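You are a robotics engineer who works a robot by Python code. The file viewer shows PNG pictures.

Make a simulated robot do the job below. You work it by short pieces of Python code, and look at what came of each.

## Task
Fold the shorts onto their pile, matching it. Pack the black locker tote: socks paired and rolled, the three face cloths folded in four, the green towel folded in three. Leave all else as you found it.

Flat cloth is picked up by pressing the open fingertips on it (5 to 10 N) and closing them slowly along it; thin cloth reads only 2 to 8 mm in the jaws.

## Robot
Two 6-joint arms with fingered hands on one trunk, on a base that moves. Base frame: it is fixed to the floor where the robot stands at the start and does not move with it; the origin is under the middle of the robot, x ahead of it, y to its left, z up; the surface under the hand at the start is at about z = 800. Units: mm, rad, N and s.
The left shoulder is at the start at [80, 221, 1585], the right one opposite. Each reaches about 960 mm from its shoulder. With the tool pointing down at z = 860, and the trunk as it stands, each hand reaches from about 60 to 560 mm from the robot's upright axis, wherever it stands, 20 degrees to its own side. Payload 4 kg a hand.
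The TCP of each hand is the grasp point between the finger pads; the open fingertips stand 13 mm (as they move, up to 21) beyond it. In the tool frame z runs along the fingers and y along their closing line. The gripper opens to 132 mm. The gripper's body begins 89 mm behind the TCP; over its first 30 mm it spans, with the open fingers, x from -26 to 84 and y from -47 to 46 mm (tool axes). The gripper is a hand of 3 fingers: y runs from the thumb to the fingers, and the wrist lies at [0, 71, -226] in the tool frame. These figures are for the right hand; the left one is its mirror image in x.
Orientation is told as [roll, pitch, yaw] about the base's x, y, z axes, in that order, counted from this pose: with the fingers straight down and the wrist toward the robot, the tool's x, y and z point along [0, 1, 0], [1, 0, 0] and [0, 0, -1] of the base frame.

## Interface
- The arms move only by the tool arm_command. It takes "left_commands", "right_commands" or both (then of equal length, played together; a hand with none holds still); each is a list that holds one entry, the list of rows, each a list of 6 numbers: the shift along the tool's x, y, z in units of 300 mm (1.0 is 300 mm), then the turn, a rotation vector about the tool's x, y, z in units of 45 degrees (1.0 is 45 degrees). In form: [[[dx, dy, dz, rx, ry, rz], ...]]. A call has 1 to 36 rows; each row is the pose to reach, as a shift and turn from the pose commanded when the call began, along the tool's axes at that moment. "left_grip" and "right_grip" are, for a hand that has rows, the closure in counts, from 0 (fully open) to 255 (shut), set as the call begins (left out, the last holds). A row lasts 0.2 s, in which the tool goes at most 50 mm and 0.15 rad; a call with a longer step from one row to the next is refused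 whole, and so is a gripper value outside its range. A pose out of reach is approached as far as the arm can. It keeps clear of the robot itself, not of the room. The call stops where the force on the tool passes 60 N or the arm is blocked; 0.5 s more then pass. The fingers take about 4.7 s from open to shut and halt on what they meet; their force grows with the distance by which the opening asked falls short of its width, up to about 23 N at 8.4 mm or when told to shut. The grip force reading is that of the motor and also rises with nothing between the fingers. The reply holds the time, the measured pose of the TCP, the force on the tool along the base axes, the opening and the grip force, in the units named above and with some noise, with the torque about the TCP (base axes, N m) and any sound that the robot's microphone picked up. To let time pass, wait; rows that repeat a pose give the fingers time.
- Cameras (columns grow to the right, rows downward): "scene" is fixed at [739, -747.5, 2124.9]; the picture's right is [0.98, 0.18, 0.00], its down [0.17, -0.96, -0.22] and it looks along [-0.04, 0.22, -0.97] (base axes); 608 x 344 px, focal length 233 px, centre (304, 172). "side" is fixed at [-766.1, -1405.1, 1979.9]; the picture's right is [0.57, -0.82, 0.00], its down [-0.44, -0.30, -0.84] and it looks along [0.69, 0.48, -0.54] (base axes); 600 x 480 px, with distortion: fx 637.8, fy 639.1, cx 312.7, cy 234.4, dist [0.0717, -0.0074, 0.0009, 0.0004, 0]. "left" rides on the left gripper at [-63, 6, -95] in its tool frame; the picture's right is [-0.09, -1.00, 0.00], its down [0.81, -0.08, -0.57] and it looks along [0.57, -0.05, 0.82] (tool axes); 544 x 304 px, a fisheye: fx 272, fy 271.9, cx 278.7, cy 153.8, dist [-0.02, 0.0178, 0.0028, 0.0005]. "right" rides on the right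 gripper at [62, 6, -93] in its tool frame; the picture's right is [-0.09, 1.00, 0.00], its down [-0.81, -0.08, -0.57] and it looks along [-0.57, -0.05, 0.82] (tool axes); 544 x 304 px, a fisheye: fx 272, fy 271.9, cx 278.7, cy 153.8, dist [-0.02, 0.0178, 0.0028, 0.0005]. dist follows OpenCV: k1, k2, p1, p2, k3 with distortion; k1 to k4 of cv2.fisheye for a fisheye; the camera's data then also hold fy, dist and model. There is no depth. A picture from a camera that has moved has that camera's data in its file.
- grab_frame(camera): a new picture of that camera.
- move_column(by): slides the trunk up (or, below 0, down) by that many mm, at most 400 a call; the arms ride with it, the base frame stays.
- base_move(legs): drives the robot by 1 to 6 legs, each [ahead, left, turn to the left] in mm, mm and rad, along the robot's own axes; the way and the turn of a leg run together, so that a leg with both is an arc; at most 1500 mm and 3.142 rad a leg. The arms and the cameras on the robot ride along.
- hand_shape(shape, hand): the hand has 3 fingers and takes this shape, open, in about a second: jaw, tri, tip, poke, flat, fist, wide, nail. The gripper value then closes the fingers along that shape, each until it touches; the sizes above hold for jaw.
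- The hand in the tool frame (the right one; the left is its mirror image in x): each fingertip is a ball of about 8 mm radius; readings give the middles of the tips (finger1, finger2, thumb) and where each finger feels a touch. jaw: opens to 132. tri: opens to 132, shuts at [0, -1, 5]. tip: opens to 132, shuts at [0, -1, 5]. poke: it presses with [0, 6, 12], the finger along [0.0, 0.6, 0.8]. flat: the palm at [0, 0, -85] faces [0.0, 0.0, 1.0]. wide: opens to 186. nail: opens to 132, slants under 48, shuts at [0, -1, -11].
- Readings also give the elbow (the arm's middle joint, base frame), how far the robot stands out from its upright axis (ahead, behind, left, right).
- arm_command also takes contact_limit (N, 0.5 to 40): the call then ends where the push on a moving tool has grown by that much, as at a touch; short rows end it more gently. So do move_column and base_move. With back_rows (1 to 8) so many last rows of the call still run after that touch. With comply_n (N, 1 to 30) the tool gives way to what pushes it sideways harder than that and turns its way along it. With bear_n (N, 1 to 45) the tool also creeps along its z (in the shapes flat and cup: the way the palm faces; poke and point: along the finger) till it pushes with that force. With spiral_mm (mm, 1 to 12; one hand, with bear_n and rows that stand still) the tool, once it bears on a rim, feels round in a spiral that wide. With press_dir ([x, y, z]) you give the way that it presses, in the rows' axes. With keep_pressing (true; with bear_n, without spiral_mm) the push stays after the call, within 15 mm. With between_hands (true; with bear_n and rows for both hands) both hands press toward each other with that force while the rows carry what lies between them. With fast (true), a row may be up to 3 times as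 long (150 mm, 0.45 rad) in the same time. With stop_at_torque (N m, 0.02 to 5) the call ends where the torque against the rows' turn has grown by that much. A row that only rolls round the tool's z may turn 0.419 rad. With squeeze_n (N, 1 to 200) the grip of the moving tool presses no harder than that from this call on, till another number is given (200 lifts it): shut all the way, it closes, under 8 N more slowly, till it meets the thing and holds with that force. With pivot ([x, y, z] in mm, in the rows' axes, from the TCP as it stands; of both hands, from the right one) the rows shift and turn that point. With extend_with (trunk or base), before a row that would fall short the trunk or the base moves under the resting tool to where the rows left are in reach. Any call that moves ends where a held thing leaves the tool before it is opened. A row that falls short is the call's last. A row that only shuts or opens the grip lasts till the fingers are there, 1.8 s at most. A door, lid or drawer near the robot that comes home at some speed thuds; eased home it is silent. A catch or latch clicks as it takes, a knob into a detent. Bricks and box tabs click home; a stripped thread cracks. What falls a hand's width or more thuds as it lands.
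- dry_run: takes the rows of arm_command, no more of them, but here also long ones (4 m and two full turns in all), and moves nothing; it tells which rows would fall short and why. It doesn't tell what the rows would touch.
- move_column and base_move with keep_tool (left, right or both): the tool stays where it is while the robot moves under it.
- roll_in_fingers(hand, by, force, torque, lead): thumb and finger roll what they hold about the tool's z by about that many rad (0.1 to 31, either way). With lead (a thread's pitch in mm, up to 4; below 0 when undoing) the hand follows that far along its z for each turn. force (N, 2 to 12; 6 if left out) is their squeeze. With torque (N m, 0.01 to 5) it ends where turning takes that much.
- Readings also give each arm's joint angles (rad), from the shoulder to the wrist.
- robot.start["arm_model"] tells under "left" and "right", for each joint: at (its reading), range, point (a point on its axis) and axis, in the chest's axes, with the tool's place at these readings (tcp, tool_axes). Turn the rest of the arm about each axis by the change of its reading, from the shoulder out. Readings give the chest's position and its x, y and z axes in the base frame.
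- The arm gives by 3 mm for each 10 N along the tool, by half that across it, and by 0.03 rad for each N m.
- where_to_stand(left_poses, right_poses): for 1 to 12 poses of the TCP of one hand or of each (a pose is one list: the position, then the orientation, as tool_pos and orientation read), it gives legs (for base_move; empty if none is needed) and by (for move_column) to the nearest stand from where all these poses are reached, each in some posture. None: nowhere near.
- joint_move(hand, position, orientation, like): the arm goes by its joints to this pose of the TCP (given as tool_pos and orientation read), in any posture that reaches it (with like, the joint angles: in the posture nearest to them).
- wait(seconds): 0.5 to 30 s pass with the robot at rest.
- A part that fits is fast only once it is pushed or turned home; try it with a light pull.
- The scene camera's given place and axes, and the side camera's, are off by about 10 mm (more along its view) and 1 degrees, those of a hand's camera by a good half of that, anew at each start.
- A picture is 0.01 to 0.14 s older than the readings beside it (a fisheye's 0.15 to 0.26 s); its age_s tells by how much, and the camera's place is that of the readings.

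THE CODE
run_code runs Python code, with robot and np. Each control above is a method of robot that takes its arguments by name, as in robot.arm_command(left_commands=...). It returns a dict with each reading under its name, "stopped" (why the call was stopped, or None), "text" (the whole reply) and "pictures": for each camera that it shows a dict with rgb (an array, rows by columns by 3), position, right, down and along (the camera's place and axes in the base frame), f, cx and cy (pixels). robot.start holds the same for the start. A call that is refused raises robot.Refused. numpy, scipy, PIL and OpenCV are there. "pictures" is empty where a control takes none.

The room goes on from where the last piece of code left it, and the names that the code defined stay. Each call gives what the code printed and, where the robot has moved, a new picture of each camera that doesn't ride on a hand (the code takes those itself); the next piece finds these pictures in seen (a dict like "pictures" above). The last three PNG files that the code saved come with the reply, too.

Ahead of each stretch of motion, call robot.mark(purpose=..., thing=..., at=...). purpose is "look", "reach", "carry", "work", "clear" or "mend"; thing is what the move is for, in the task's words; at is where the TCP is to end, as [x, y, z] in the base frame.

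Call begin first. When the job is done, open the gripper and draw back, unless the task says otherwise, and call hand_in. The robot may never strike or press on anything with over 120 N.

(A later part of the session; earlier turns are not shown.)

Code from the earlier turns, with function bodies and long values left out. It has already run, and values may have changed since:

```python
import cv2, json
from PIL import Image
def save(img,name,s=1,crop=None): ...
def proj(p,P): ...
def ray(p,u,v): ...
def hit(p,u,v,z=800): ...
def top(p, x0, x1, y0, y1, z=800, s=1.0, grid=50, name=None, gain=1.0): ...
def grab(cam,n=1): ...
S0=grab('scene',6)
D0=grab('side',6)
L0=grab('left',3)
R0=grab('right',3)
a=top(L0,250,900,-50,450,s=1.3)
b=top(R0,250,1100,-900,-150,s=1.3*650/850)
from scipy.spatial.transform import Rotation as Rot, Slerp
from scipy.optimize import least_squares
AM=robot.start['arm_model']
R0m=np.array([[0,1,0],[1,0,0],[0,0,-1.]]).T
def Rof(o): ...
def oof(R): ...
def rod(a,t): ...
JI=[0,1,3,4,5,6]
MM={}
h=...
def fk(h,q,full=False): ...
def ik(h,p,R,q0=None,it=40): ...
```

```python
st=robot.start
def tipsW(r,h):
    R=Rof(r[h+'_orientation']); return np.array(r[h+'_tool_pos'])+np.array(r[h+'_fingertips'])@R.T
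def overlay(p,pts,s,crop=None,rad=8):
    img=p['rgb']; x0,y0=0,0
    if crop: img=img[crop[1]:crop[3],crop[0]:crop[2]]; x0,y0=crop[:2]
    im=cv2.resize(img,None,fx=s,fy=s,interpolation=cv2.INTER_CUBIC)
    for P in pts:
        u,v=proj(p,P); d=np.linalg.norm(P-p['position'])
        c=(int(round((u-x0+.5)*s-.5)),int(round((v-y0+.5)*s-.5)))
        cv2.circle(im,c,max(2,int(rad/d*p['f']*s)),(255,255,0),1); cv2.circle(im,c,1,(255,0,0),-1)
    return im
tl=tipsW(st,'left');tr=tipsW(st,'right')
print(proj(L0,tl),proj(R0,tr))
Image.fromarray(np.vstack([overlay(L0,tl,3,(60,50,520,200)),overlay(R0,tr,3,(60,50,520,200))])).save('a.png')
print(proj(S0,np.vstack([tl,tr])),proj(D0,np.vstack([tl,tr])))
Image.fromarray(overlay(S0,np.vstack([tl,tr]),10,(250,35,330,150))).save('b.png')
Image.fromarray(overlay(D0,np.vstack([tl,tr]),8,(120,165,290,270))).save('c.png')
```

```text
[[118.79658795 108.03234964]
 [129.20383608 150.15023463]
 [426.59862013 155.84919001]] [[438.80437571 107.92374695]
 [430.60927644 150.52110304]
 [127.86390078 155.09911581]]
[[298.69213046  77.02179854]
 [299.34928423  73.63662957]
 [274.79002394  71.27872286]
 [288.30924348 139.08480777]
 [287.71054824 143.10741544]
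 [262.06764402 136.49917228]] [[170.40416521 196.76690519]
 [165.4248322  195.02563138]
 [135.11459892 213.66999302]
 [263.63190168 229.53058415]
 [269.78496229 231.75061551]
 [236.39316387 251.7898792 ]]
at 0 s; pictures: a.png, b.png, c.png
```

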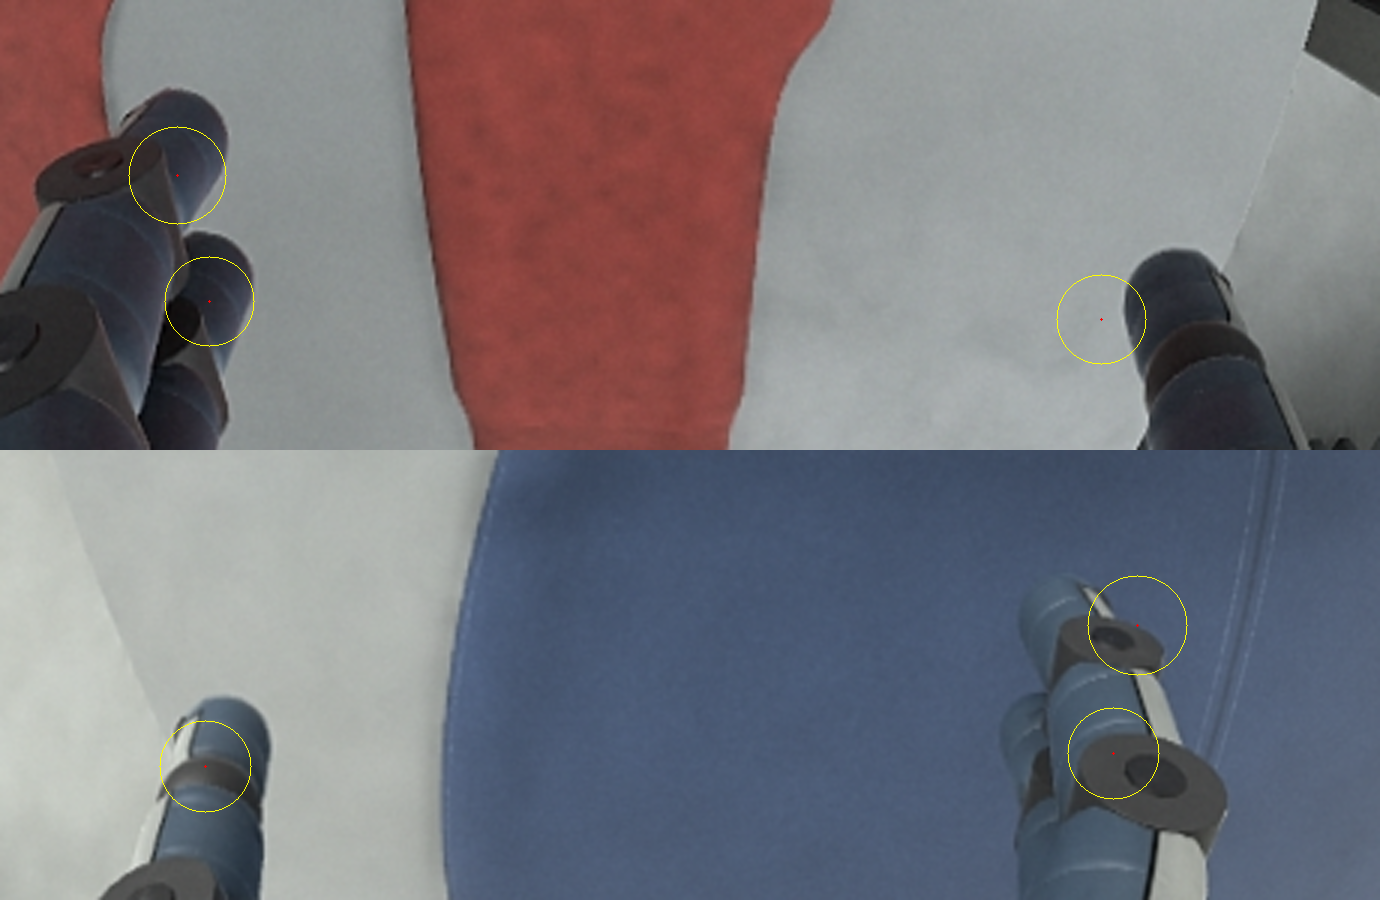

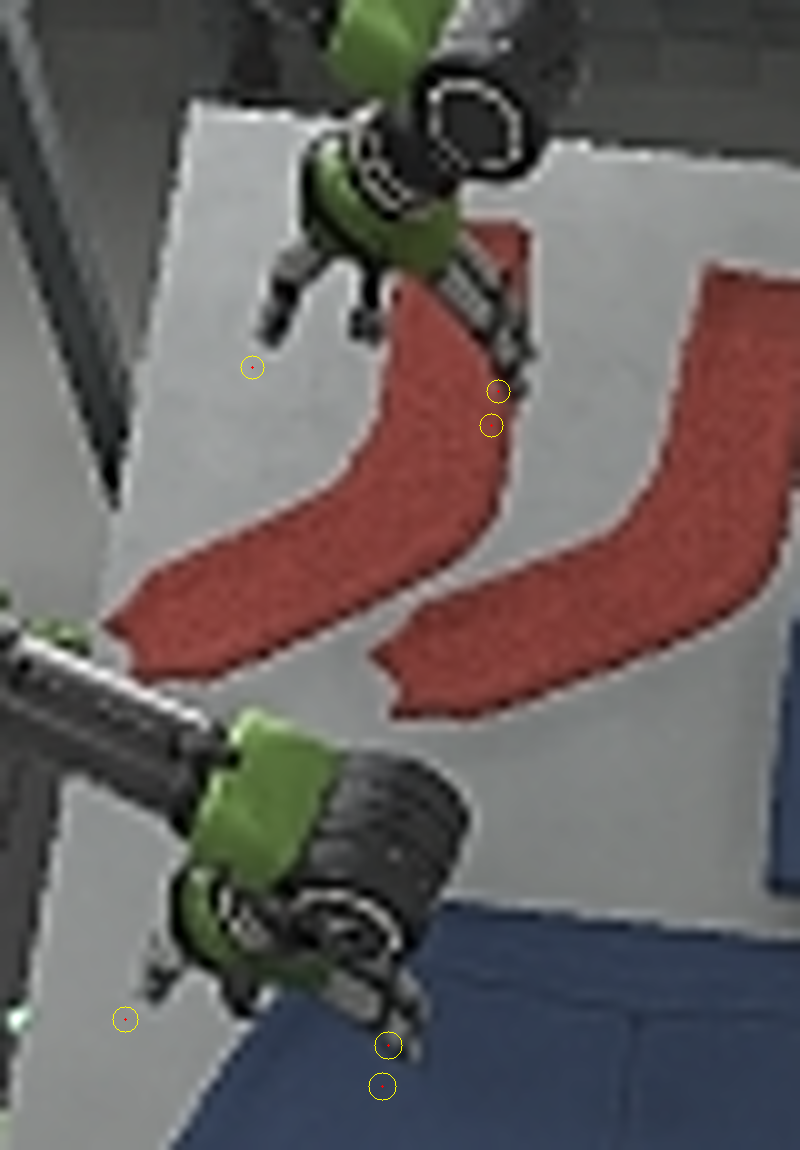

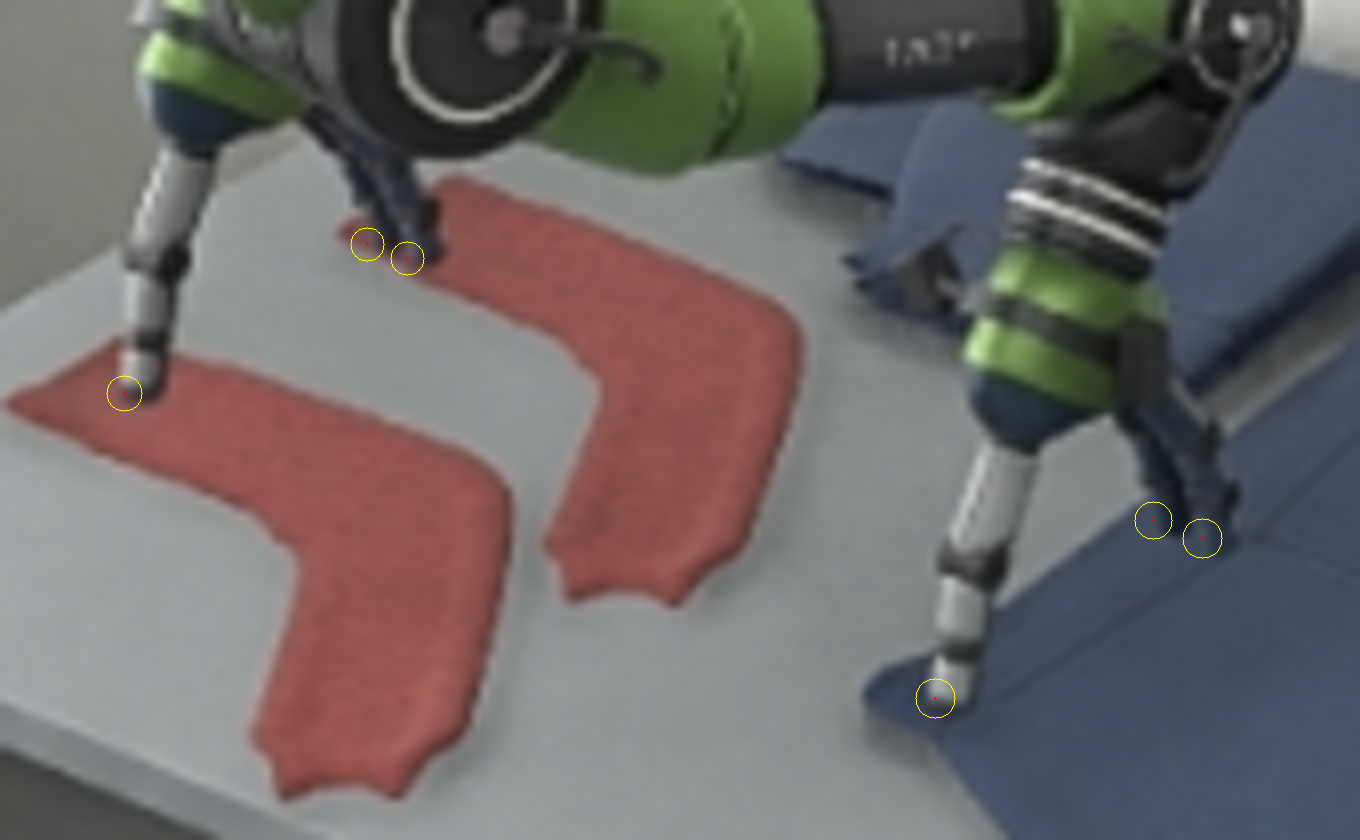

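```python
def patch(p,x,y,r=40,s=3.5,z=800):
    im=top(p,x-r,x+r,y-r,y+r,z=z,s=s,grid=0)
    c=int(r*s)
    for k in range(-r,r+1,10):
        cc=int(c+k*s); col=(255,255,0) if k else (255,0,0)
        cv2.line(im,(cc,0),(cc,6),col,1);cv2.line(im,(0,cc),(6,cc),col,1)
    cv2.drawMarker(im,(c,c),(255,255,0),cv2.MARKER_CROSS,10,1)
    cv2.putText(im,f"{x:.0f},{y:.0f}",(10,im.shape[0]-8),0,0.5,(255,255,0),1)
    return im
def sheet(ims,n,name):
    while len(ims)%n: ims.append(np.zeros_like(ims[0]))
    Image.fromarray(np.vstack([np.hstack(ims[i:i+n]) for i in range(0,len(ims),n)])).save(name)
F0={'tabFL':dict(scene=(296,364),side=(301,335),left=(278,334)),
 'cuff1f':dict(scene=(535,310),side=(547,283),left=(526,278)),
 'cuff1n':dict(side=(470,281),left=(441,279)),
 'cuff2n':dict(scene=(656,303),side=(664,272)),
 'hemN':dict(scene=(406,-660),side=(400,-683),right=(388,-672)),
 'hemF':dict(scene=(1041,-627),side=(1034,-660),right=(980,-641)),
 'seam':dict(scene=(699,-222),side=(692,-246),right=(671,-255)),
 'notchN':dict(scene=(410,-492),side=(404,-513),right=(396,-500)),
 'hemNi':dict(scene=(688,-646),side=(677,-675)),
 'hemFi':dict(scene=(758,-642),side=(745,-671)),
 'waistF':dict(scene=(899,-150),side=(901,-180)),
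 'w1':dict(scene=(405,-702),side=(395,-726)),
 'w3':dict(scene=(672,-936),side=(662,-963)),
 'o2':dict(scene=(432,-1222),side=(410,-1250)),
 'o3':dict(scene=(680,-1221),side=(664,-1251)),
 'toe1':dict(scene=(325,-25),side=(324,-51)),
 'toe2':dict(scene=(516,-53),side=(516,-82))}
P0=dict(scene=S0,side=D0,left=L0,right=R0)
ims=[patch(P0[c],*xy,r=30,s=3.3) for k,f in F0.items() for c,xy in f.items()]
sheet(ims,8,'a.png')
```

```text
at 0 s; pictures: a.png
```

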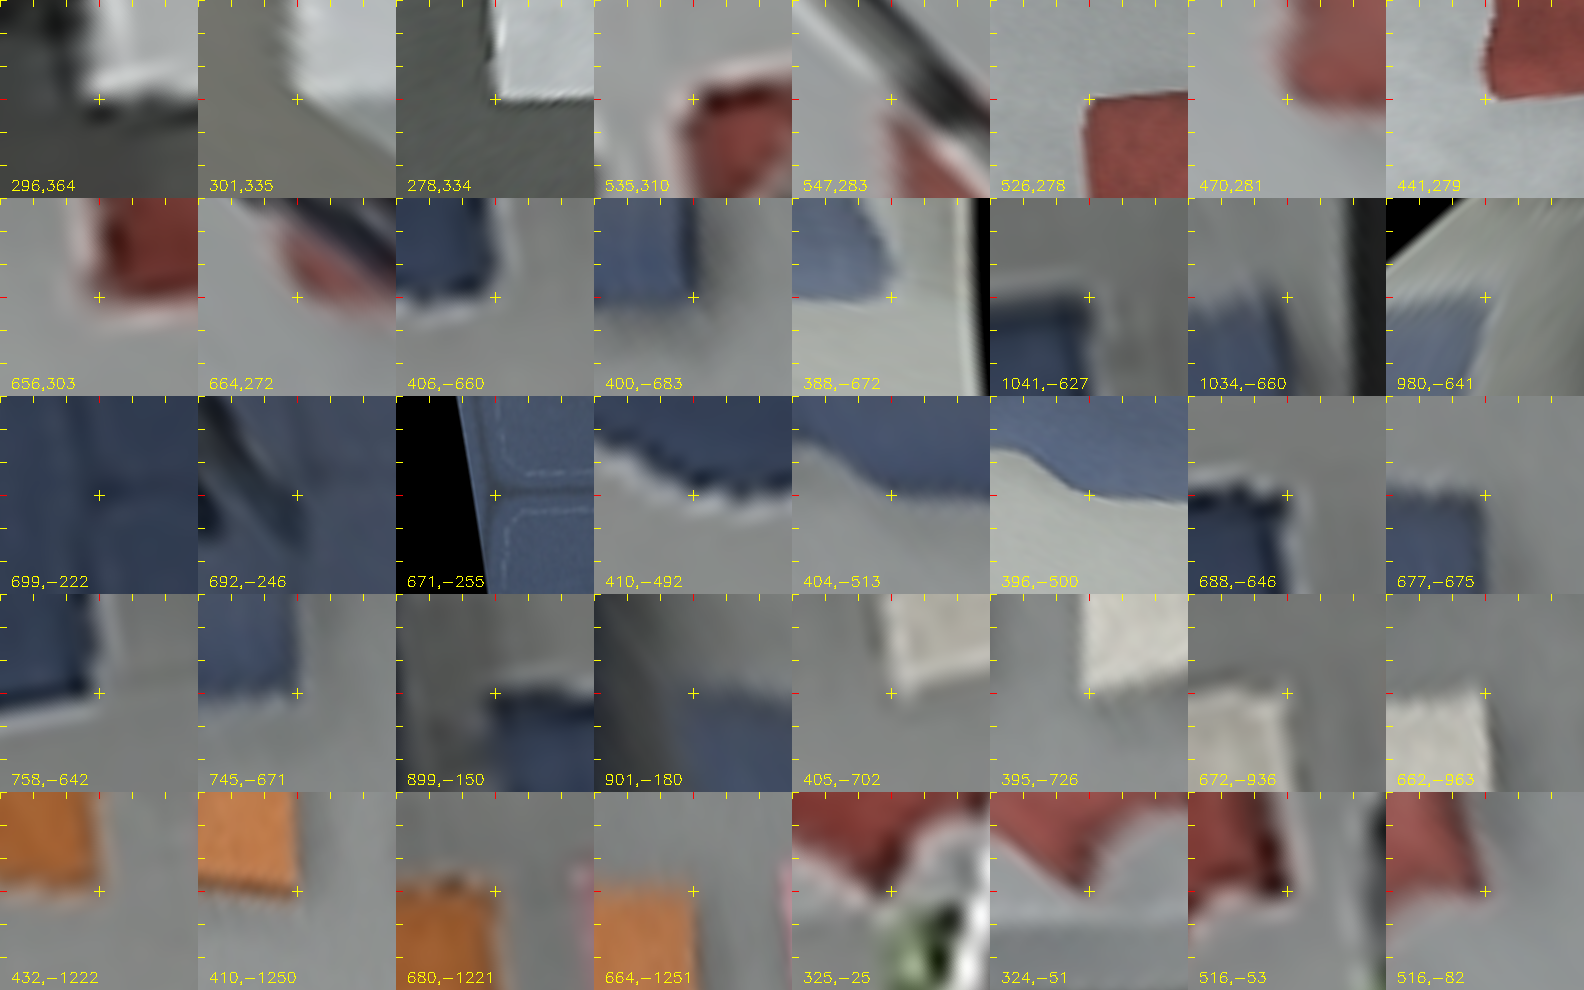

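```python
F0['tabFL']['scene']=(297,368);F0['cuff1f']['scene']=(537,313);F0['cuff1f']['side']=(544,286);F0['cuff1n']['side']=(466,282);F0['cuff1f']['left']=(526,280)
F0['cuff2n']['side']=(660,274);F0['hemN']['side']=(398,-683);F0['hemN']['right']=(388,-675);F0['seam']['right']=(671,-252);F0['seam']['side']=(694,-250);F0['waistF']['side']=(902,-175)
def corr(p,c):
    # c: 3 shift, 3 rotvec in the camera's own axes
    q=dict(p); B=np.array([p['right'],p['down'],p['along']],float).T
    B=Rot.from_matrix(B).as_matrix()
    q['position']=np.array(p['position'])+B@c[:3]; B2=B@Rot.from_rotvec(c[3:]).as_matrix()
    q['right'],q['down'],q['along']=B2.T; return q
OBS=[] # (cam name, pic, feature name or 3D point, pixel, sigma)
FE={}
for k,f in F0.items():
    FE[k]=[np.array(list(f.values()),float).mean(0),0 if k.startswith('tab') else 3]
    for c,xy in f.items():
        OBS.append((c,P0[c],k,proj(P0[c],[*xy,800]),{'scene':0.5,'side':0.8,'left':2,'right':2}[c]))
for P,uv in zip(tl,[(118.3,96.7),(128,143),(450.7,148.7)]): OBS.append(('left',L0,P,np.array(uv),2.5))
for P,uv in zip(tr,[(414.7,107),(407,145.7),(134.7,147)]): OBS.append(('right',R0,P,np.array(uv),2.5))
for P,uv in zip([tl[0],tl[2],tr[0],tr[2]],[(424,248),(144,384),(1218,527),(956,694)]): OBS.append(('side',D0,P,np.array([120+(uv[0]+.5)/8-.5,165+(uv[1]+.5)/8-.5]),0.8))
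for P,uv in zip([tl[0],tl[2],tr[0],tr[2]],[(516,388),(270,335),(410,1048),(157,990)]): OBS.append(('scene',S0,P,np.array([250+(uv[0]+.5)/10-.5,35+(uv[1]+.5)/10-.5]),0.8))
CAMS=['scene','side','left','right']; ZT=[800,10]
def bundle():
    global CAL,FP,zt
    ks=list(FE)
    def res(v):
        C={c:v[6*i:6*i+6]*[1,1,1,.001,.001,.001] for i,c in enumerate(CAMS)}; z=v[24]; r=[]
        for c,p,k,uv,sg in OBS:
            P=np.r_[v[25+2*ks.index(k):27+2*ks.index(k)],z+FE[k][1]] if isinstance(k,str) else k
            r+=list((proj(corr(p,C[c]),P)-uv)/sg)
        for i,c in enumerate(CAMS):
            f=1 if i<2 else .6
            r+=list(v[6*i:6*i+6]/(f*np.array([8,8,18,14,14,14])))
        r.append((z-ZT[0])/ZT[1]); return np.array(r)
    v0=np.r_[np.zeros(24),800,np.concatenate([FE[k][0] for k in ks])]
    s=least_squares(res,v0,loss='soft_l1'); v=s.x
    CAL={c:v[6*i:6*i+6]*[1,1,1,.001,.001,.001] for i,c in enumerate(CAMS)}; zt=v[24]
    FP={k:v[25+2*i:27+2*i] for i,k in enumerate(ks)}
    print('rms',np.sqrt(np.mean(s.fun**2)),'zt',zt)
    for c in CAL: print(c,CAL[c][:3].round(1),np.degrees(CAL[c][3:]).round(2))
    print({k:tuple(p.round()) for k,p in FP.items()})
np.set_printoptions(suppress=True,linewidth=160,legacy='1.25')
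bundle()
def G(cam,n=1):
    p=grab(cam,n); q=corr(p,CAL[cam]); q['raw']=p; return q
Sc=corr(S0,CAL['scene']);Dc=corr(D0,CAL['side'])
top(Sc,250,1150,-800,400,z=zt+3,s=1.3,name='a.png')
top(Sc,700,1100,-200,300,z=zt+30,s=2,name='b.png')
def tri(obs):
    A=np.zeros((3,3));b=np.zeros(3)
    for p,uv in obs:
        d=ray(p,*uv);M=np.eye(3)-np.outer(d,d);A+=M;b+=M@p['position']
    return np.linalg.solve(A,b)
print('pile corner',tri([(Sc,(315+56.5-.5,65+61.0-.5)),(Dc,(205+100.2-.5,140+40-.5))]))
print('tote rim FL',tri([(Sc,(190+468/4-.5,20+798/4-.5)),(Dc,(60+1055/3-.5,130+368/3-.5))]))
print('tote rim FR',tri([(Sc,(190+420/4-.5,20+1178/4-.5)),(Dc,(60+1520/3-.5,130+516/3-.5))]))
print('tote rim BL',tri([(Sc,(190+709/4-.5,20+827/4-.5)),(Dc,(60+1172/3-.5,130+233/3-.5))]))
print('tote rim BR',tri([(Sc,(190+683/4-.5,20+1215/4-.5)),(Dc,(60+1600/3-.5,130+353/3-.5))]))
print('base green light',tri([(Sc,(190+247/4-.5,20+468/4-.5)),(Dc,(60+291/3-.5,130+896/3-.5))]))
print('leg foot',hit(Dc,118,375,0),hit(Dc,226,308,0))
```

```text
rms 0.8166856886851744 zt 800.7761088872089
scene [-5.5 -0.2  5.3] [-0.69 -0.53  0.4 ]
side [-2.2 -4.1 13.1] [-0.11 -0.22 -0.3 ]
left [-6.5  2.6 11.4] [-0.28 -0.13  0.09]
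right [  4.1   3.6 -15.4] [ 0.19  0.3  -0.41]
{'tabFL': (292.0, 335.0), 'cuff1f': (529.0, 279.0), 'cuff1n': (450.0, 276.0), 'cuff2n': (645.0, 269.0), 'hemN': (393.0, -677.0), 'hemF': (1022.0, -650.0), 'seam': (685.0, -245.0), 'notchN': (397.0, -509.0), 'hemNi': (672.0, -665.0), 'hemFi': (741.0, -661.0), 'waistF': (884.0, -175.0), 'w1': (391.0, -719.0), 'w3': (656.0, -952.0), 'o2': (412.0, -1238.0), 'o3': (662.0, -1238.0), 'toe1': (316.0, -50.0), 'toe2': (506.0, -80.0)}
pile corner [1013.27397529 -131.3739332   829.23541677]
tote rim FL [ 730.2539543  -730.58338038  884.55754338]
tote rim FR [  750.57468723 -1180.16411324   890.02511033]
tote rim BL [1042.40201079 -713.76038558  887.08992511]
tote rim BR [ 1065.45641749 -1165.75712632   886.58411518]
base green light [ 151.69204482 -131.24217835  263.20857565]
leg foot [397.06964571 403.91693431   0.        ] [990.23566153 323.64710508   0.        ]
at 0 s; pictures: a.png, b.png
```

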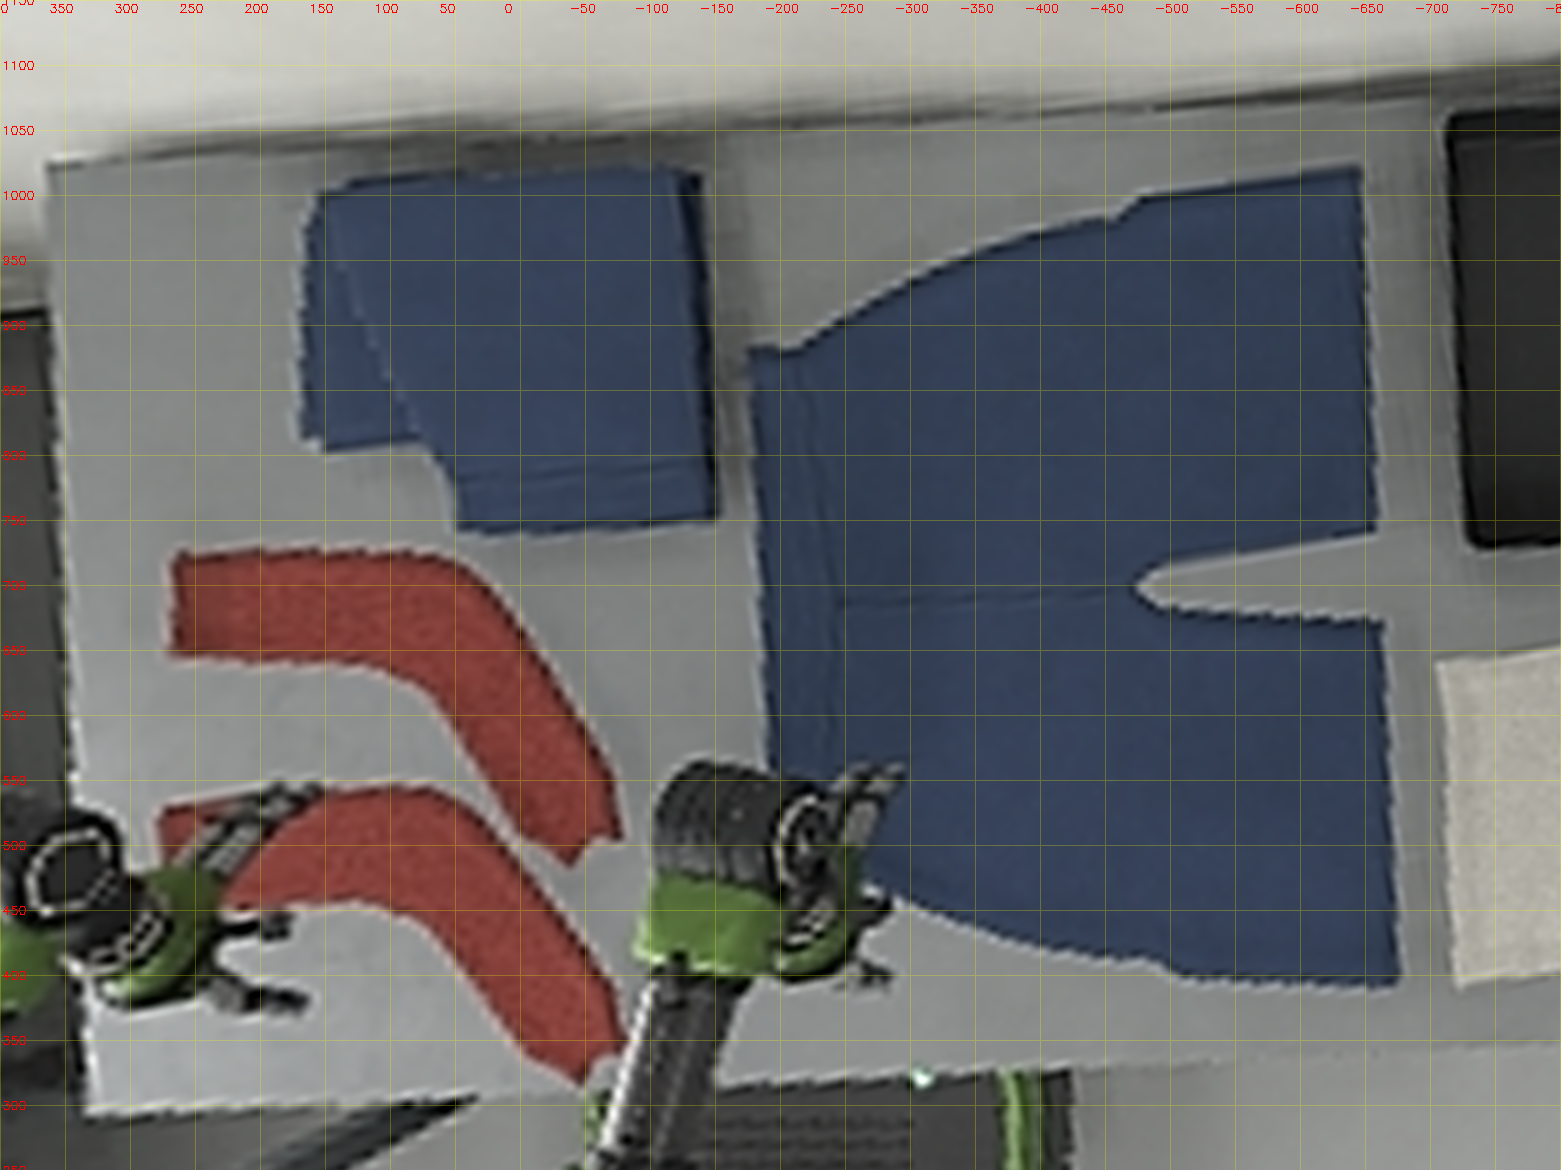

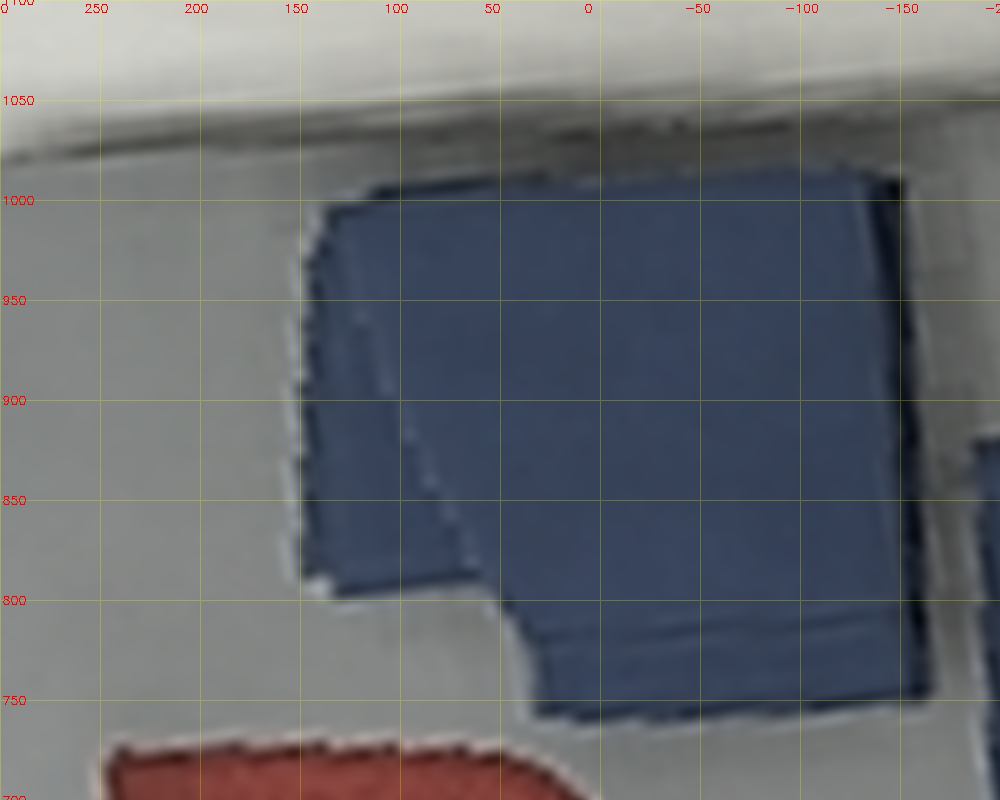

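```python
a=top(Dc,-400,500,-500,500,z=263,s=0.9,grid=100,gain=1.5); b=top(Sc,-400,500,-500,500,z=263,s=0.9,grid=100,gain=1.5)
Image.fromarray(np.hstack([a,b])).save('a.png')
im=np.clip(255*(S0['rgb']/255.)**0.7,0,255).astype(np.uint8); save(im,'b.png',5,(60,0,330,170))
im=np.clip(255*(D0['rgb']/255.)**0.7,0,255).astype(np.uint8); save(im,'c.png',2.5,(0,0,400,480))
```

```text
at 0 s; pictures: a.png, b.png, c.png
```

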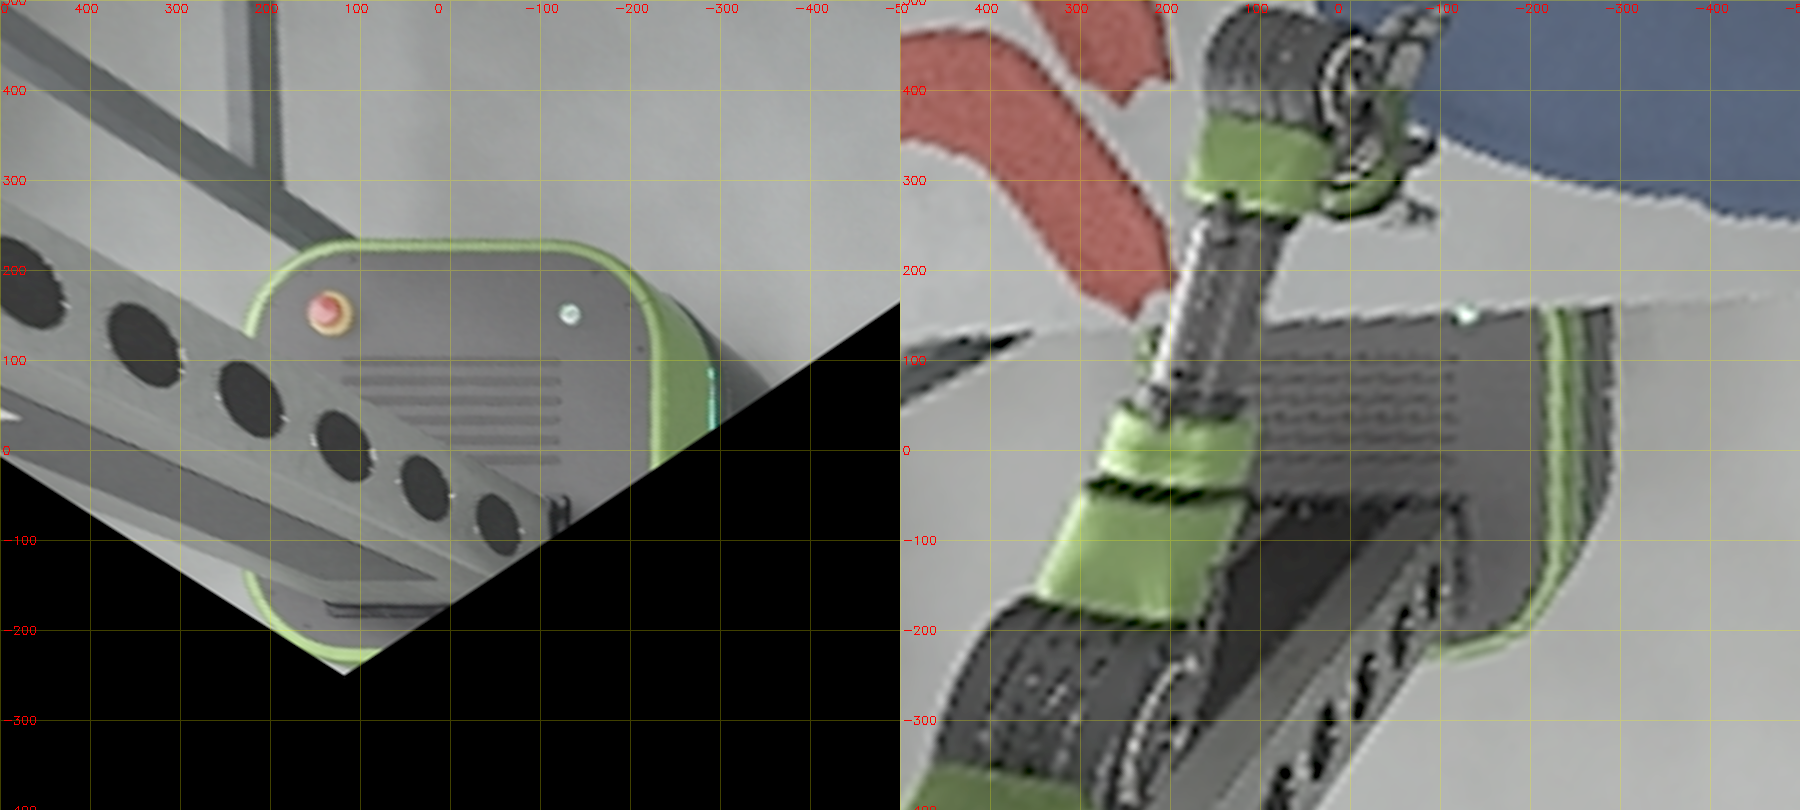

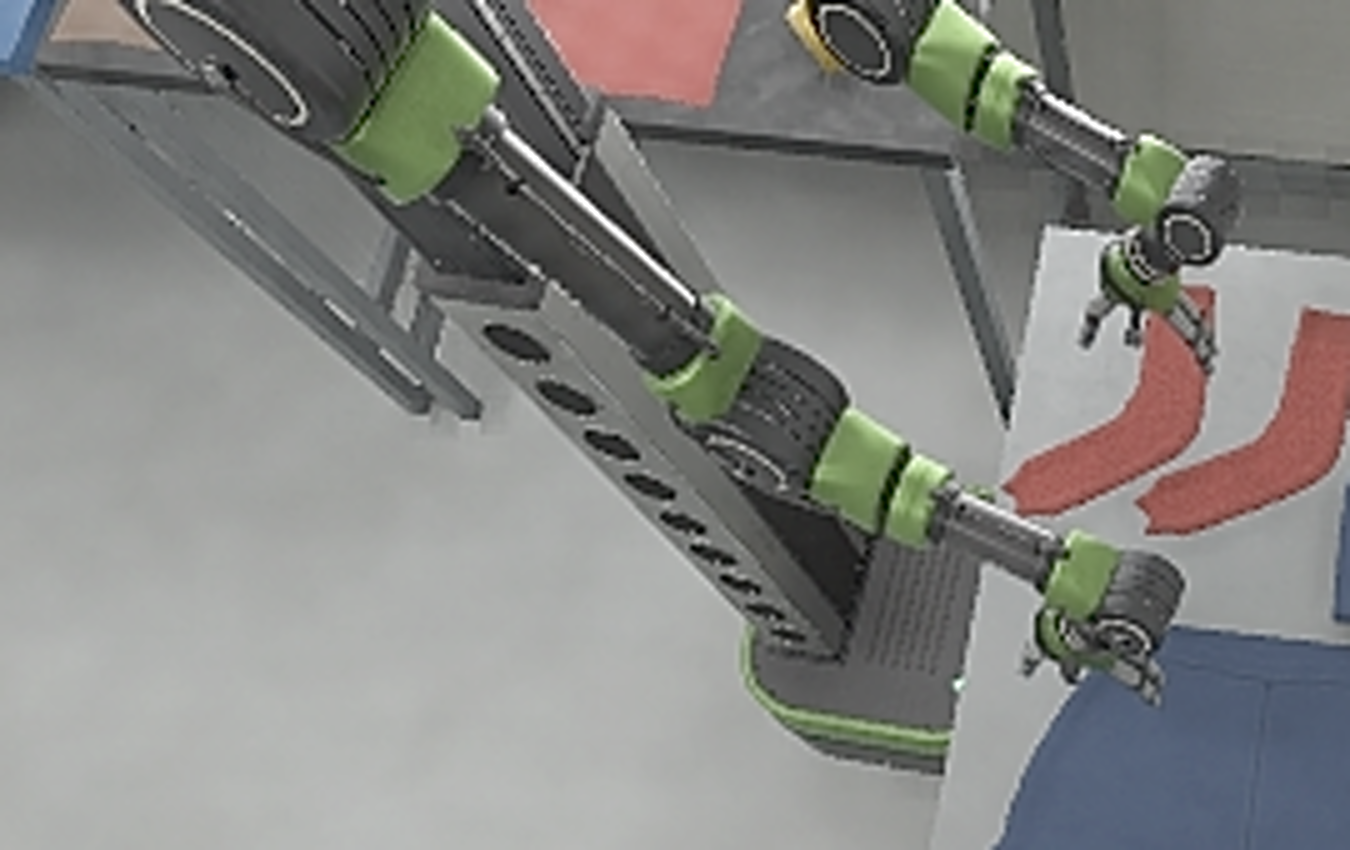

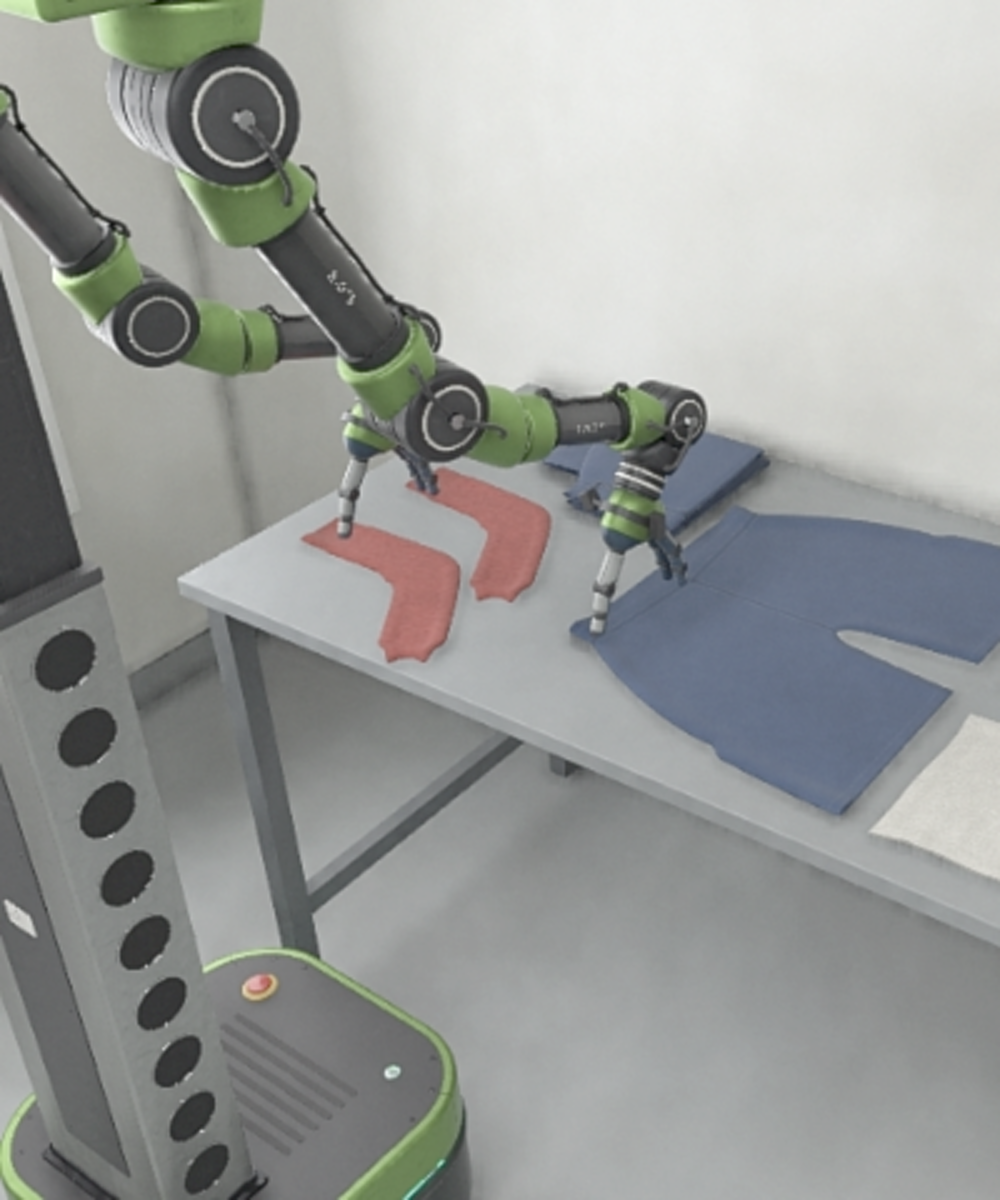

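```python
from scipy.interpolate import PchipInterpolator
HS=('left','right'); last=robot.start; CMD={}
def meas(h,r=None):
    r=r or last; return np.array(r[h+'_tool_pos'],float),Rof(r[h+'_orientation'])
def sync(hs=HS):
    for h in hs: CMD[h]=meas(h)
sync()
def Rz(a): return Rot.from_euler('z',a).as_matrix()
def Ry(a): return Rot.from_euler('y',a).as_matrix()
def Rx(a): return Rot.from_euler('x',a).as_matrix()
def ori(yaw,tilt=0,th=0.0,roll=0):
    # yaw of the hand, then fingers tilted ahead by tilt, to the left by roll; all in a frame turned by th
    return Rz(th)@Rx(roll)@Ry(-tilt)@Rz(yaw)@R0m
def show(r,hs=HS):
    print('t',r['clock'],'stopped',r['stopped'],'base',r.get('robot x, y, heading'),'chest z',r.get('chest position',[0,0,0])[2])
    for h in hs:
        print(' ',h,r[h+'_tool_pos'],r[h+'_orientation'],'F',r[h+'_wrist_force'],'w',r[h+'_gripper_width'],'gf',r[h+'_finger_force'],'tips',r[h+'_fingertips'])
    for k in r:
        if k not in robot.start and k!='pictures': print('  ',k,r[k])
def torows(h,poses):
    p0,R0_=CMD[h]
    return [list(map(float,np.r_[R0_.T@(p-p0)/300,Rot.from_matrix(R0_.T@R).as_rotvec()/(np.pi/4)])) for p,R in poses]
def dense(start,wps,m=40):
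    W=[start]+[(np.array(p,float),R) for p,R in wps]; n=len(W)
    t=np.arange(n); tt=np.linspace(0,n-1,(n-1)*m+1)
    P=PchipInterpolator(t,np.array([w[0] for w in W]))(tt) if n>2 else np.array([W[0][0]+(W[1][0]-W[0][0])*s for s in tt])
    Rs=Slerp(t,Rot.from_matrix([w[1] for w in W]))(tt)
    return P,Rs
def plan(wp,step=40,rstep=0.13,start=None,ease=True,nmin=1):
    # wp: {hand:[(p,R),...]} with equally many waypoints; gives equally long pose lists
    D={h:dense((start or CMD)[h],w) for h,w in wp.items()}
    c=np.max([np.maximum(np.linalg.norm(np.diff(P,axis=0),axis=1)/step,(Rs[:-1].inv()*Rs[1:]).magnitude()/rstep) for P,Rs in D.values()],0)+1e-7
    s=np.r_[0,np.cumsum(c)]; tot=s[-1]
    n=max(nmin,int(np.ceil(tot+(1.0 if ease and tot>1.5 else 0)))); w=np.ones(n)
    if ease and tot>1.5 and n>2: w[0]=w[-1]=0.5
    u=np.cumsum(w)/w.sum()*tot; idx=np.interp(u,s,np.arange(len(s))); out={}
    for h,(P,Rs) in D.items():
        ii=np.arange(len(P)); RR=Slerp(ii,Rs)(np.clip(idx,0,len(P)-1)).as_matrix()
        out[h]=[(np.array([np.interp(i,ii,P[:,k]) for k in range(3)]),R) for i,R in zip(idx,RR)]
    return out
def chest(r=None):
    r=r or last; return np.array(r['chest position'],float),Rot.from_matrix(np.array(r['chest axes']).T).as_matrix()
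def chk(pl,ch=None,q0=None,verbose=True):
    cp,cR=ch or chest(); res={}
    for h,poses in pl.items():
        q=np.array(last[h+'_joint angles'])[JI] if q0 is None else q0[h]; Q=[];E=[];J=[]
        for p,R in poses:
            q,e1,e2=ik(h,cR.T@(p-cp),cR.T@R,q); Q.append(q);E.append((e1,e2))
            P=fk(h,q,True)[2]@cR.T+cp; J.append([P[1],P[2],P[4],p-R[:,2]*110,p])
        Q=np.array(Q);E=np.array(E);J=np.array(J); rg=MM[h]['rg']
        mar=np.minimum(Q-rg[:,0],rg[:,1]-Q).min(0)
        res[h]=dict(Q=Q,E=E,J=J)
        if verbose: print(h,'n',len(Q),'maxerr',E.max(0).round(2),'bad',list(np.where((E[:,0]>2)|(E[:,1]>.02))[0]),'margins',mar.round(2),'maxdq',np.abs(np.diff(Q,axis=0)).max().round(2) if len(Q)>1 else 0,'wrist xmax',J[:,2,0].max().round(),'elbow zmin',J[:,1,2].min().round(),'min|q5|',np.abs(Q[:,4]).min().round(2))
    if len(res)==2:
        def pts(J): return np.concatenate([np.linspace(J[i],J[i+1],8) for i in (0,1,2)])
        d=[np.linalg.norm(pts(a)[:,None]-pts(b)[None],axis=2).min() for a,b in zip(res['left']['J'],res['right']['J'])]
        if verbose: print('arms apart min',round(min(d)),'at',int(np.argmin(d)))
    return res
def run(pl,grip=None,quiet=False,**kw):
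    global last
    n=len(next(iter(pl.values()))); r=None
    for i in range(0,n,36):
        a={}
        for h,poses in pl.items():
            a[h+'_commands']=[torows(h,poses[i:i+36])]
            if grip and h in grip and i==0: a[h+'_grip']=int(grip[h])
        r=robot.arm_command(**a,**kw); last=r
        for h,poses in pl.items():
            CMD[h]=poses[i:i+36][-1]
            p,R=meas(h)
            if r['stopped'] or 'bear_n' in kw or np.linalg.norm(p-CMD[h][0])>6:
                F=np.array(r[h+'_wrist_force']); CMD[h]=(p+R[:,2]*max(0,-F@R[:,2])*0.3,CMD[h][1] if Rot.from_matrix(R.T@CMD[h][1]).magnitude()<0.03 else R)
        if r['stopped']: break
    if not quiet: show(r,tuple(pl))
    return r
def dry(pl):
    a={h+'_commands':[torows(h,p[:36])] for h,p in pl.items()}
    print(robot.dry_run(**a)['text'])
def do(f,**kw):
    global last
    last=f(**kw); sync(); show(last); return last
TH=0.043; ex=Rz(TH)[:,0]; ey=Rz(TH)[:,1]; ez=np.array([0,0,1.])
C0=np.array([687,-186,0.])
def arc(p,c,n,zend,pw=1.3,peak=0.98,N=12,over=0):
    # carry p over the line through c (normal n, from p's side to the other)
    r=(c-p)@n; out=[]
    for a in np.linspace(0,np.pi,N+1)[1:]:
        cx,sz=np.cos(a),np.sin(a); k=(abs(cx)**pw+abs(sz)**pw)**(-1/pw); f=a/np.pi
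        q=p+n*(r*(1-cx*k)+over*f); q[2]=p[2]+(zend-p[2])*f+peak*r*sz*k; out.append(q)
    return out
gL=np.array([507,-240,820.]); gR=np.array([412,-635,820.])
for bx,dz,t1 in((300,-200,.25),(300,-250,.2),(310,-220,.1),(280,-200,.35)):
    wl=arc(gL,C0,ex,828);wr=arc(gR,C0,ex,828)
    wp={'left':[(p,ori(-np.pi/2,t1*(i+1)/12,TH)) for i,p in enumerate(wl)],'right':[(p,ori(np.pi/2,t1*(i+1)/12,TH)) for i,p in enumerate(wr)]}
    s0={'left':(gL,ori(-np.pi/2,0,TH)),'right':(gR,ori(np.pi/2,0,TH))}
    pl=plan(wp,start=s0); print(bx,dz,t1)
    rr=chk(pl,(np.array([bx+6,-430,1585+dz]),Rz(TH)))
print(rr['right']['Q'].round(2))
```

```text
300 -200 0.25
left n 23 maxerr [64.31  0.29] bad [0, 1, 2, 3, 4, 5, 6, 7, 8, 9, 10, 11, 12, 13, 14, 15] margins [1.18 0.59 0.12 1.87 0.   1.16] maxdq 0.09 wrist xmax 818.0 elbow zmin 1008.0 min|q5| 1.67
right n 23 maxerr [99.36  0.44] bad [0, 1, 2, 3, 4, 5, 6, 7, 8, 9, 10, 11, 12, 13, 14, 15, 16] margins [0.6  0.31 0.   1.47 0.   0.54] maxdq 0.27 wrist xmax 941.0 elbow zmin 1009.0 min|q5| 1.49
arms apart min 222 at 7
300 -250 0.2
left n 23 maxerr [93.86  0.42] bad [0, 1, 2, 3, 4, 5, 6, 7, 8, 9, 10, 11, 12, 13, 14, 15, 16, 17] margins [1.16 0.61 0.02 1.67 0.   0.89] maxdq 0.11 wrist xmax 829.0 elbow zmin 959.0 min|q5| 1.81
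right n 23 maxerr [115.27   0.55] bad [0, 1, 2, 3, 4, 5, 6, 7, 8, 9, 10, 11, 12, 13, 14, 15, 16, 17] margins [0.57 0.3  0.   1.22 0.   0.23] maxdq 0.37 wrist xmax 952.0 elbow zmin 959.0 min|q5| 1.63
arms apart min 187 at 6
310 -220 0.1
left n 23 maxerr [87.55  0.4 ] bad [0, 1, 2, 3, 4, 5, 6, 7, 8, 9, 10, 11, 12, 13, 14, 15, 16, 17] margins [1.14 0.57 0.07 1.76 0.   0.98] maxdq 0.11 wrist xmax 852.0 elbow zmin 988.0 min|q5| 1.81
right n 23 maxerr [111.23   0.51] bad [0, 1, 2, 3, 4, 5, 6, 7, 8, 9, 10, 11, 12, 13, 14, 15, 16, 17] margins [0.49 0.29 0.   1.3  0.   0.32] maxdq 0.33 wrist xmax 974.0 elbow zmin 990.0 min|q5| 1.62
arms apart min 201 at 6
280 -200 0.35
left n 23 maxerr [52.83  0.24] bad [0, 1, 2, 3, 4, 5, 6, 7, 8, 9, 10, 11, 12, 13, 14] margins [1.24 0.64 0.15 1.9  0.   1.2 ] maxdq 0.08 wrist xmax 797.0 elbow zmin 1009.0 min|q5| 1.59
right n 23 maxerr [90.15  0.4 ] bad [0, 1, 2, 3, 4, 5, 6, 7, 8, 9, 10, 11, 12, 13, 14, 15] margins [0.81 0.33 0.   1.56 0.   0.64] maxdq 0.22 wrist xmax 919.0 elbow zmin 1009.0 min|q5| 1.41
arms apart min 231 at 6
[[-1.06 -0.82  2.4  -0.39 -2.01 -0.63]
 [-0.95 -0.8   2.49 -0.51 -2.01 -0.82]
 [-0.84 -0.75  2.57 -0.62 -2.01 -1.02]
 [-0.72 -0.67  2.57 -0.73 -2.01 -1.24]
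 [-0.62 -0.57  2.57 -0.83 -2.01 -1.45]
 [-0.55 -0.44  2.57 -0.93 -2.01 -1.65]
 [-0.49 -0.29  2.57 -1.04 -2.01 -1.86]
 [-0.44 -0.13  2.57 -1.15 -2.01 -2.05]
 [-0.4   0.03  2.57 -1.24 -2.01 -2.2 ]
 [-0.36  0.16  2.57 -1.29 -2.01 -2.31]
 [-0.32  0.27  2.52 -1.3  -2.01 -2.36]
 [-0.28  0.32  2.42 -1.21 -2.01 -2.28]
 [-0.25  0.31  2.32 -1.08 -2.01 -2.13]
 [-0.22  0.3   2.21 -0.97 -2.01 -2.  ]
 [-0.2   0.3   2.11 -0.9  -2.01 -1.89]
 [-0.19  0.31  1.99 -0.84 -2.01 -1.8 ]
 [-0.18  0.33  1.88 -0.8  -1.95 -1.71]
 [-0.17  0.35  1.75 -0.77 -1.86 -1.62]
 [-0.16  0.37  1.62 -0.75 -1.77 -1.54]
 [-0.16  0.4   1.48 -0.74 -1.67 -1.46]
 [-0.15  0.44  1.33 -0.74 -1.57 -1.38]
 [-0.15  0.48  1.16 -0.74 -1.46 -1.28]
 [-0.15  0.51  1.07 -0.75 -1.41 -1.23]]
at 0 s; pictures: none, as the robot has not moved
```

```python
def feas(h,p,R,ch,q0=None,mar=0.04):
    cp,cR=ch
    q,e1,e2=ik(h,cR.T@(p-cp),cR.T@R,q0,it=60); rg=MM[h]['rg']
    return (e1<1 and e2<0.01 and np.minimum(q-rg[:,0],rg[:,1]-q).min()>mar),q
def mintilt(h,p,yaw,ch):
    for t in np.arange(0,1.5,0.1):
        ok,q=feas(h,p,ori(yaw,t,TH),ch,np.array([0,0,1.4,0,-1.6,-np.sign(yaw)*abs(yaw)*(1 if h=='right' else -1)]))
        if ok: return round(t,1)
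    return None
for bx,dz in((300,-100),(300,-140),(250,-150),(250,-180)):
    ch=(np.array([bx+6,-430,1585+dz]),Rz(TH))
    for yl in (-np.pi/2,np.pi/2,-2.2,2.2):
        print(bx,dz,round(yl,2),'L',[mintilt('left',p,yl,ch) for p in [gL]+wl[1::2]],'R',[mintilt('right',p,-yl,ch) for p in [gR]+wr[1::2]])
```

```text
300 -100 -1.57 L [0.0, 0.1, 0.2, 0.3, 0.1, 0.0, 0.0] R [0.0, None, None, 1.0, 0.2, 0.0, 0.2]
300 -100 1.57 L [0.0, 0.0, 0.0, 0.1, 0.0, 0.0, 0.0] R [0.0, 0.0, 0.8, 1.1, 0.2, 0.0, 0.2]
300 -100 -2.2 L [0.0, 0.0, 0.0, 0.0, 0.0, 0.0, 0.0] R [None, 0.0, 0.6, 0.1, 0.0, 0.0, 0.0]
300 -100 2.2 L [0.0, 0.0, 0.0, 0.0, 0.0, 0.0, 0.0] R [0.8, 0.0, 0.6, 0.0, 0.0, 0.0, 0.0]
300 -140 -1.57 L [0.0, 0.3, 0.4, 0.4, 0.2, 0.0, 0.0] R [None, None, None, 1.3, 0.3, 0.0, 0.1]
300 -140 1.57 L [0.0, 0.0, 0.0, 0.2, 0.0, 0.0, 0.0] R [1.3, None, None, 1.3, 0.3, 0.0, 0.1]
300 -140 -2.2 L [0.0, 0.0, 0.0, 0.0, 0.0, 0.0, 0.0] R [None, 0.1, None, 1.1, 0.0, 0.0, 0.0]
300 -140 2.2 L [0.0, 0.0, 0.0, 0.0, 0.0, 0.0, 0.0] R [1.0, 0.2, None, 1.2, 0.0, 0.0, 0.0]
250 -150 -1.57 L [0.0, 0.2, 0.3, 0.4, 0.2, 0.0, 0.0] R [0.0, None, 1.0, 1.2, 0.3, 0.0, 0.3]
250 -150 1.57 L [0.0, 0.0, 0.1, 0.2, 0.0, 0.0, 0.0] R [0.0, 0.2, 1.1, 1.2, 0.3, 0.0, 0.3]
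250 -150 -2.2 L [0.0, 0.0, 0.0, 0.0, 0.0, 0.0, 0.0] R [0.0, 0.0, 0.9, 0.2, 0.0, 0.0, 0.1]
250 -150 2.2 L [0.0, 0.0, 0.0, 0.0, 0.0, 0.0, 0.0] R [0.0, 0.3, 0.9, 0.2, 0.0, 0.0, 0.1]
250 -180 -1.57 L [0.1, 0.3, 0.4, 0.5, 0.3, 0.0, 0.0] R [None, None, 1.2, 1.4, 0.4, 0.0, 0.2]
250 -180 1.57 L [0.0, 0.0, 0.2, 0.3, 0.1, 0.0, 0.0] R [0.0, None, 1.2, 1.4, 0.3, 0.0, 0.2]
250 -180 -2.2 L [0.0, 0.0, 0.0, 0.0, 0.0, 0.0, 0.0] R [0.0, None, 1.0, 1.2, 0.0, 0.0, 0.0]
250 -180 2.2 L [0.0, 0.0, 0.0, 0.0, 0.0, 0.0, 0.0] R [0.0, None, 1.1, 1.3, 0.0, 0.0, 0.0]
at 0 s; pictures: none, as the robot has not moved
```

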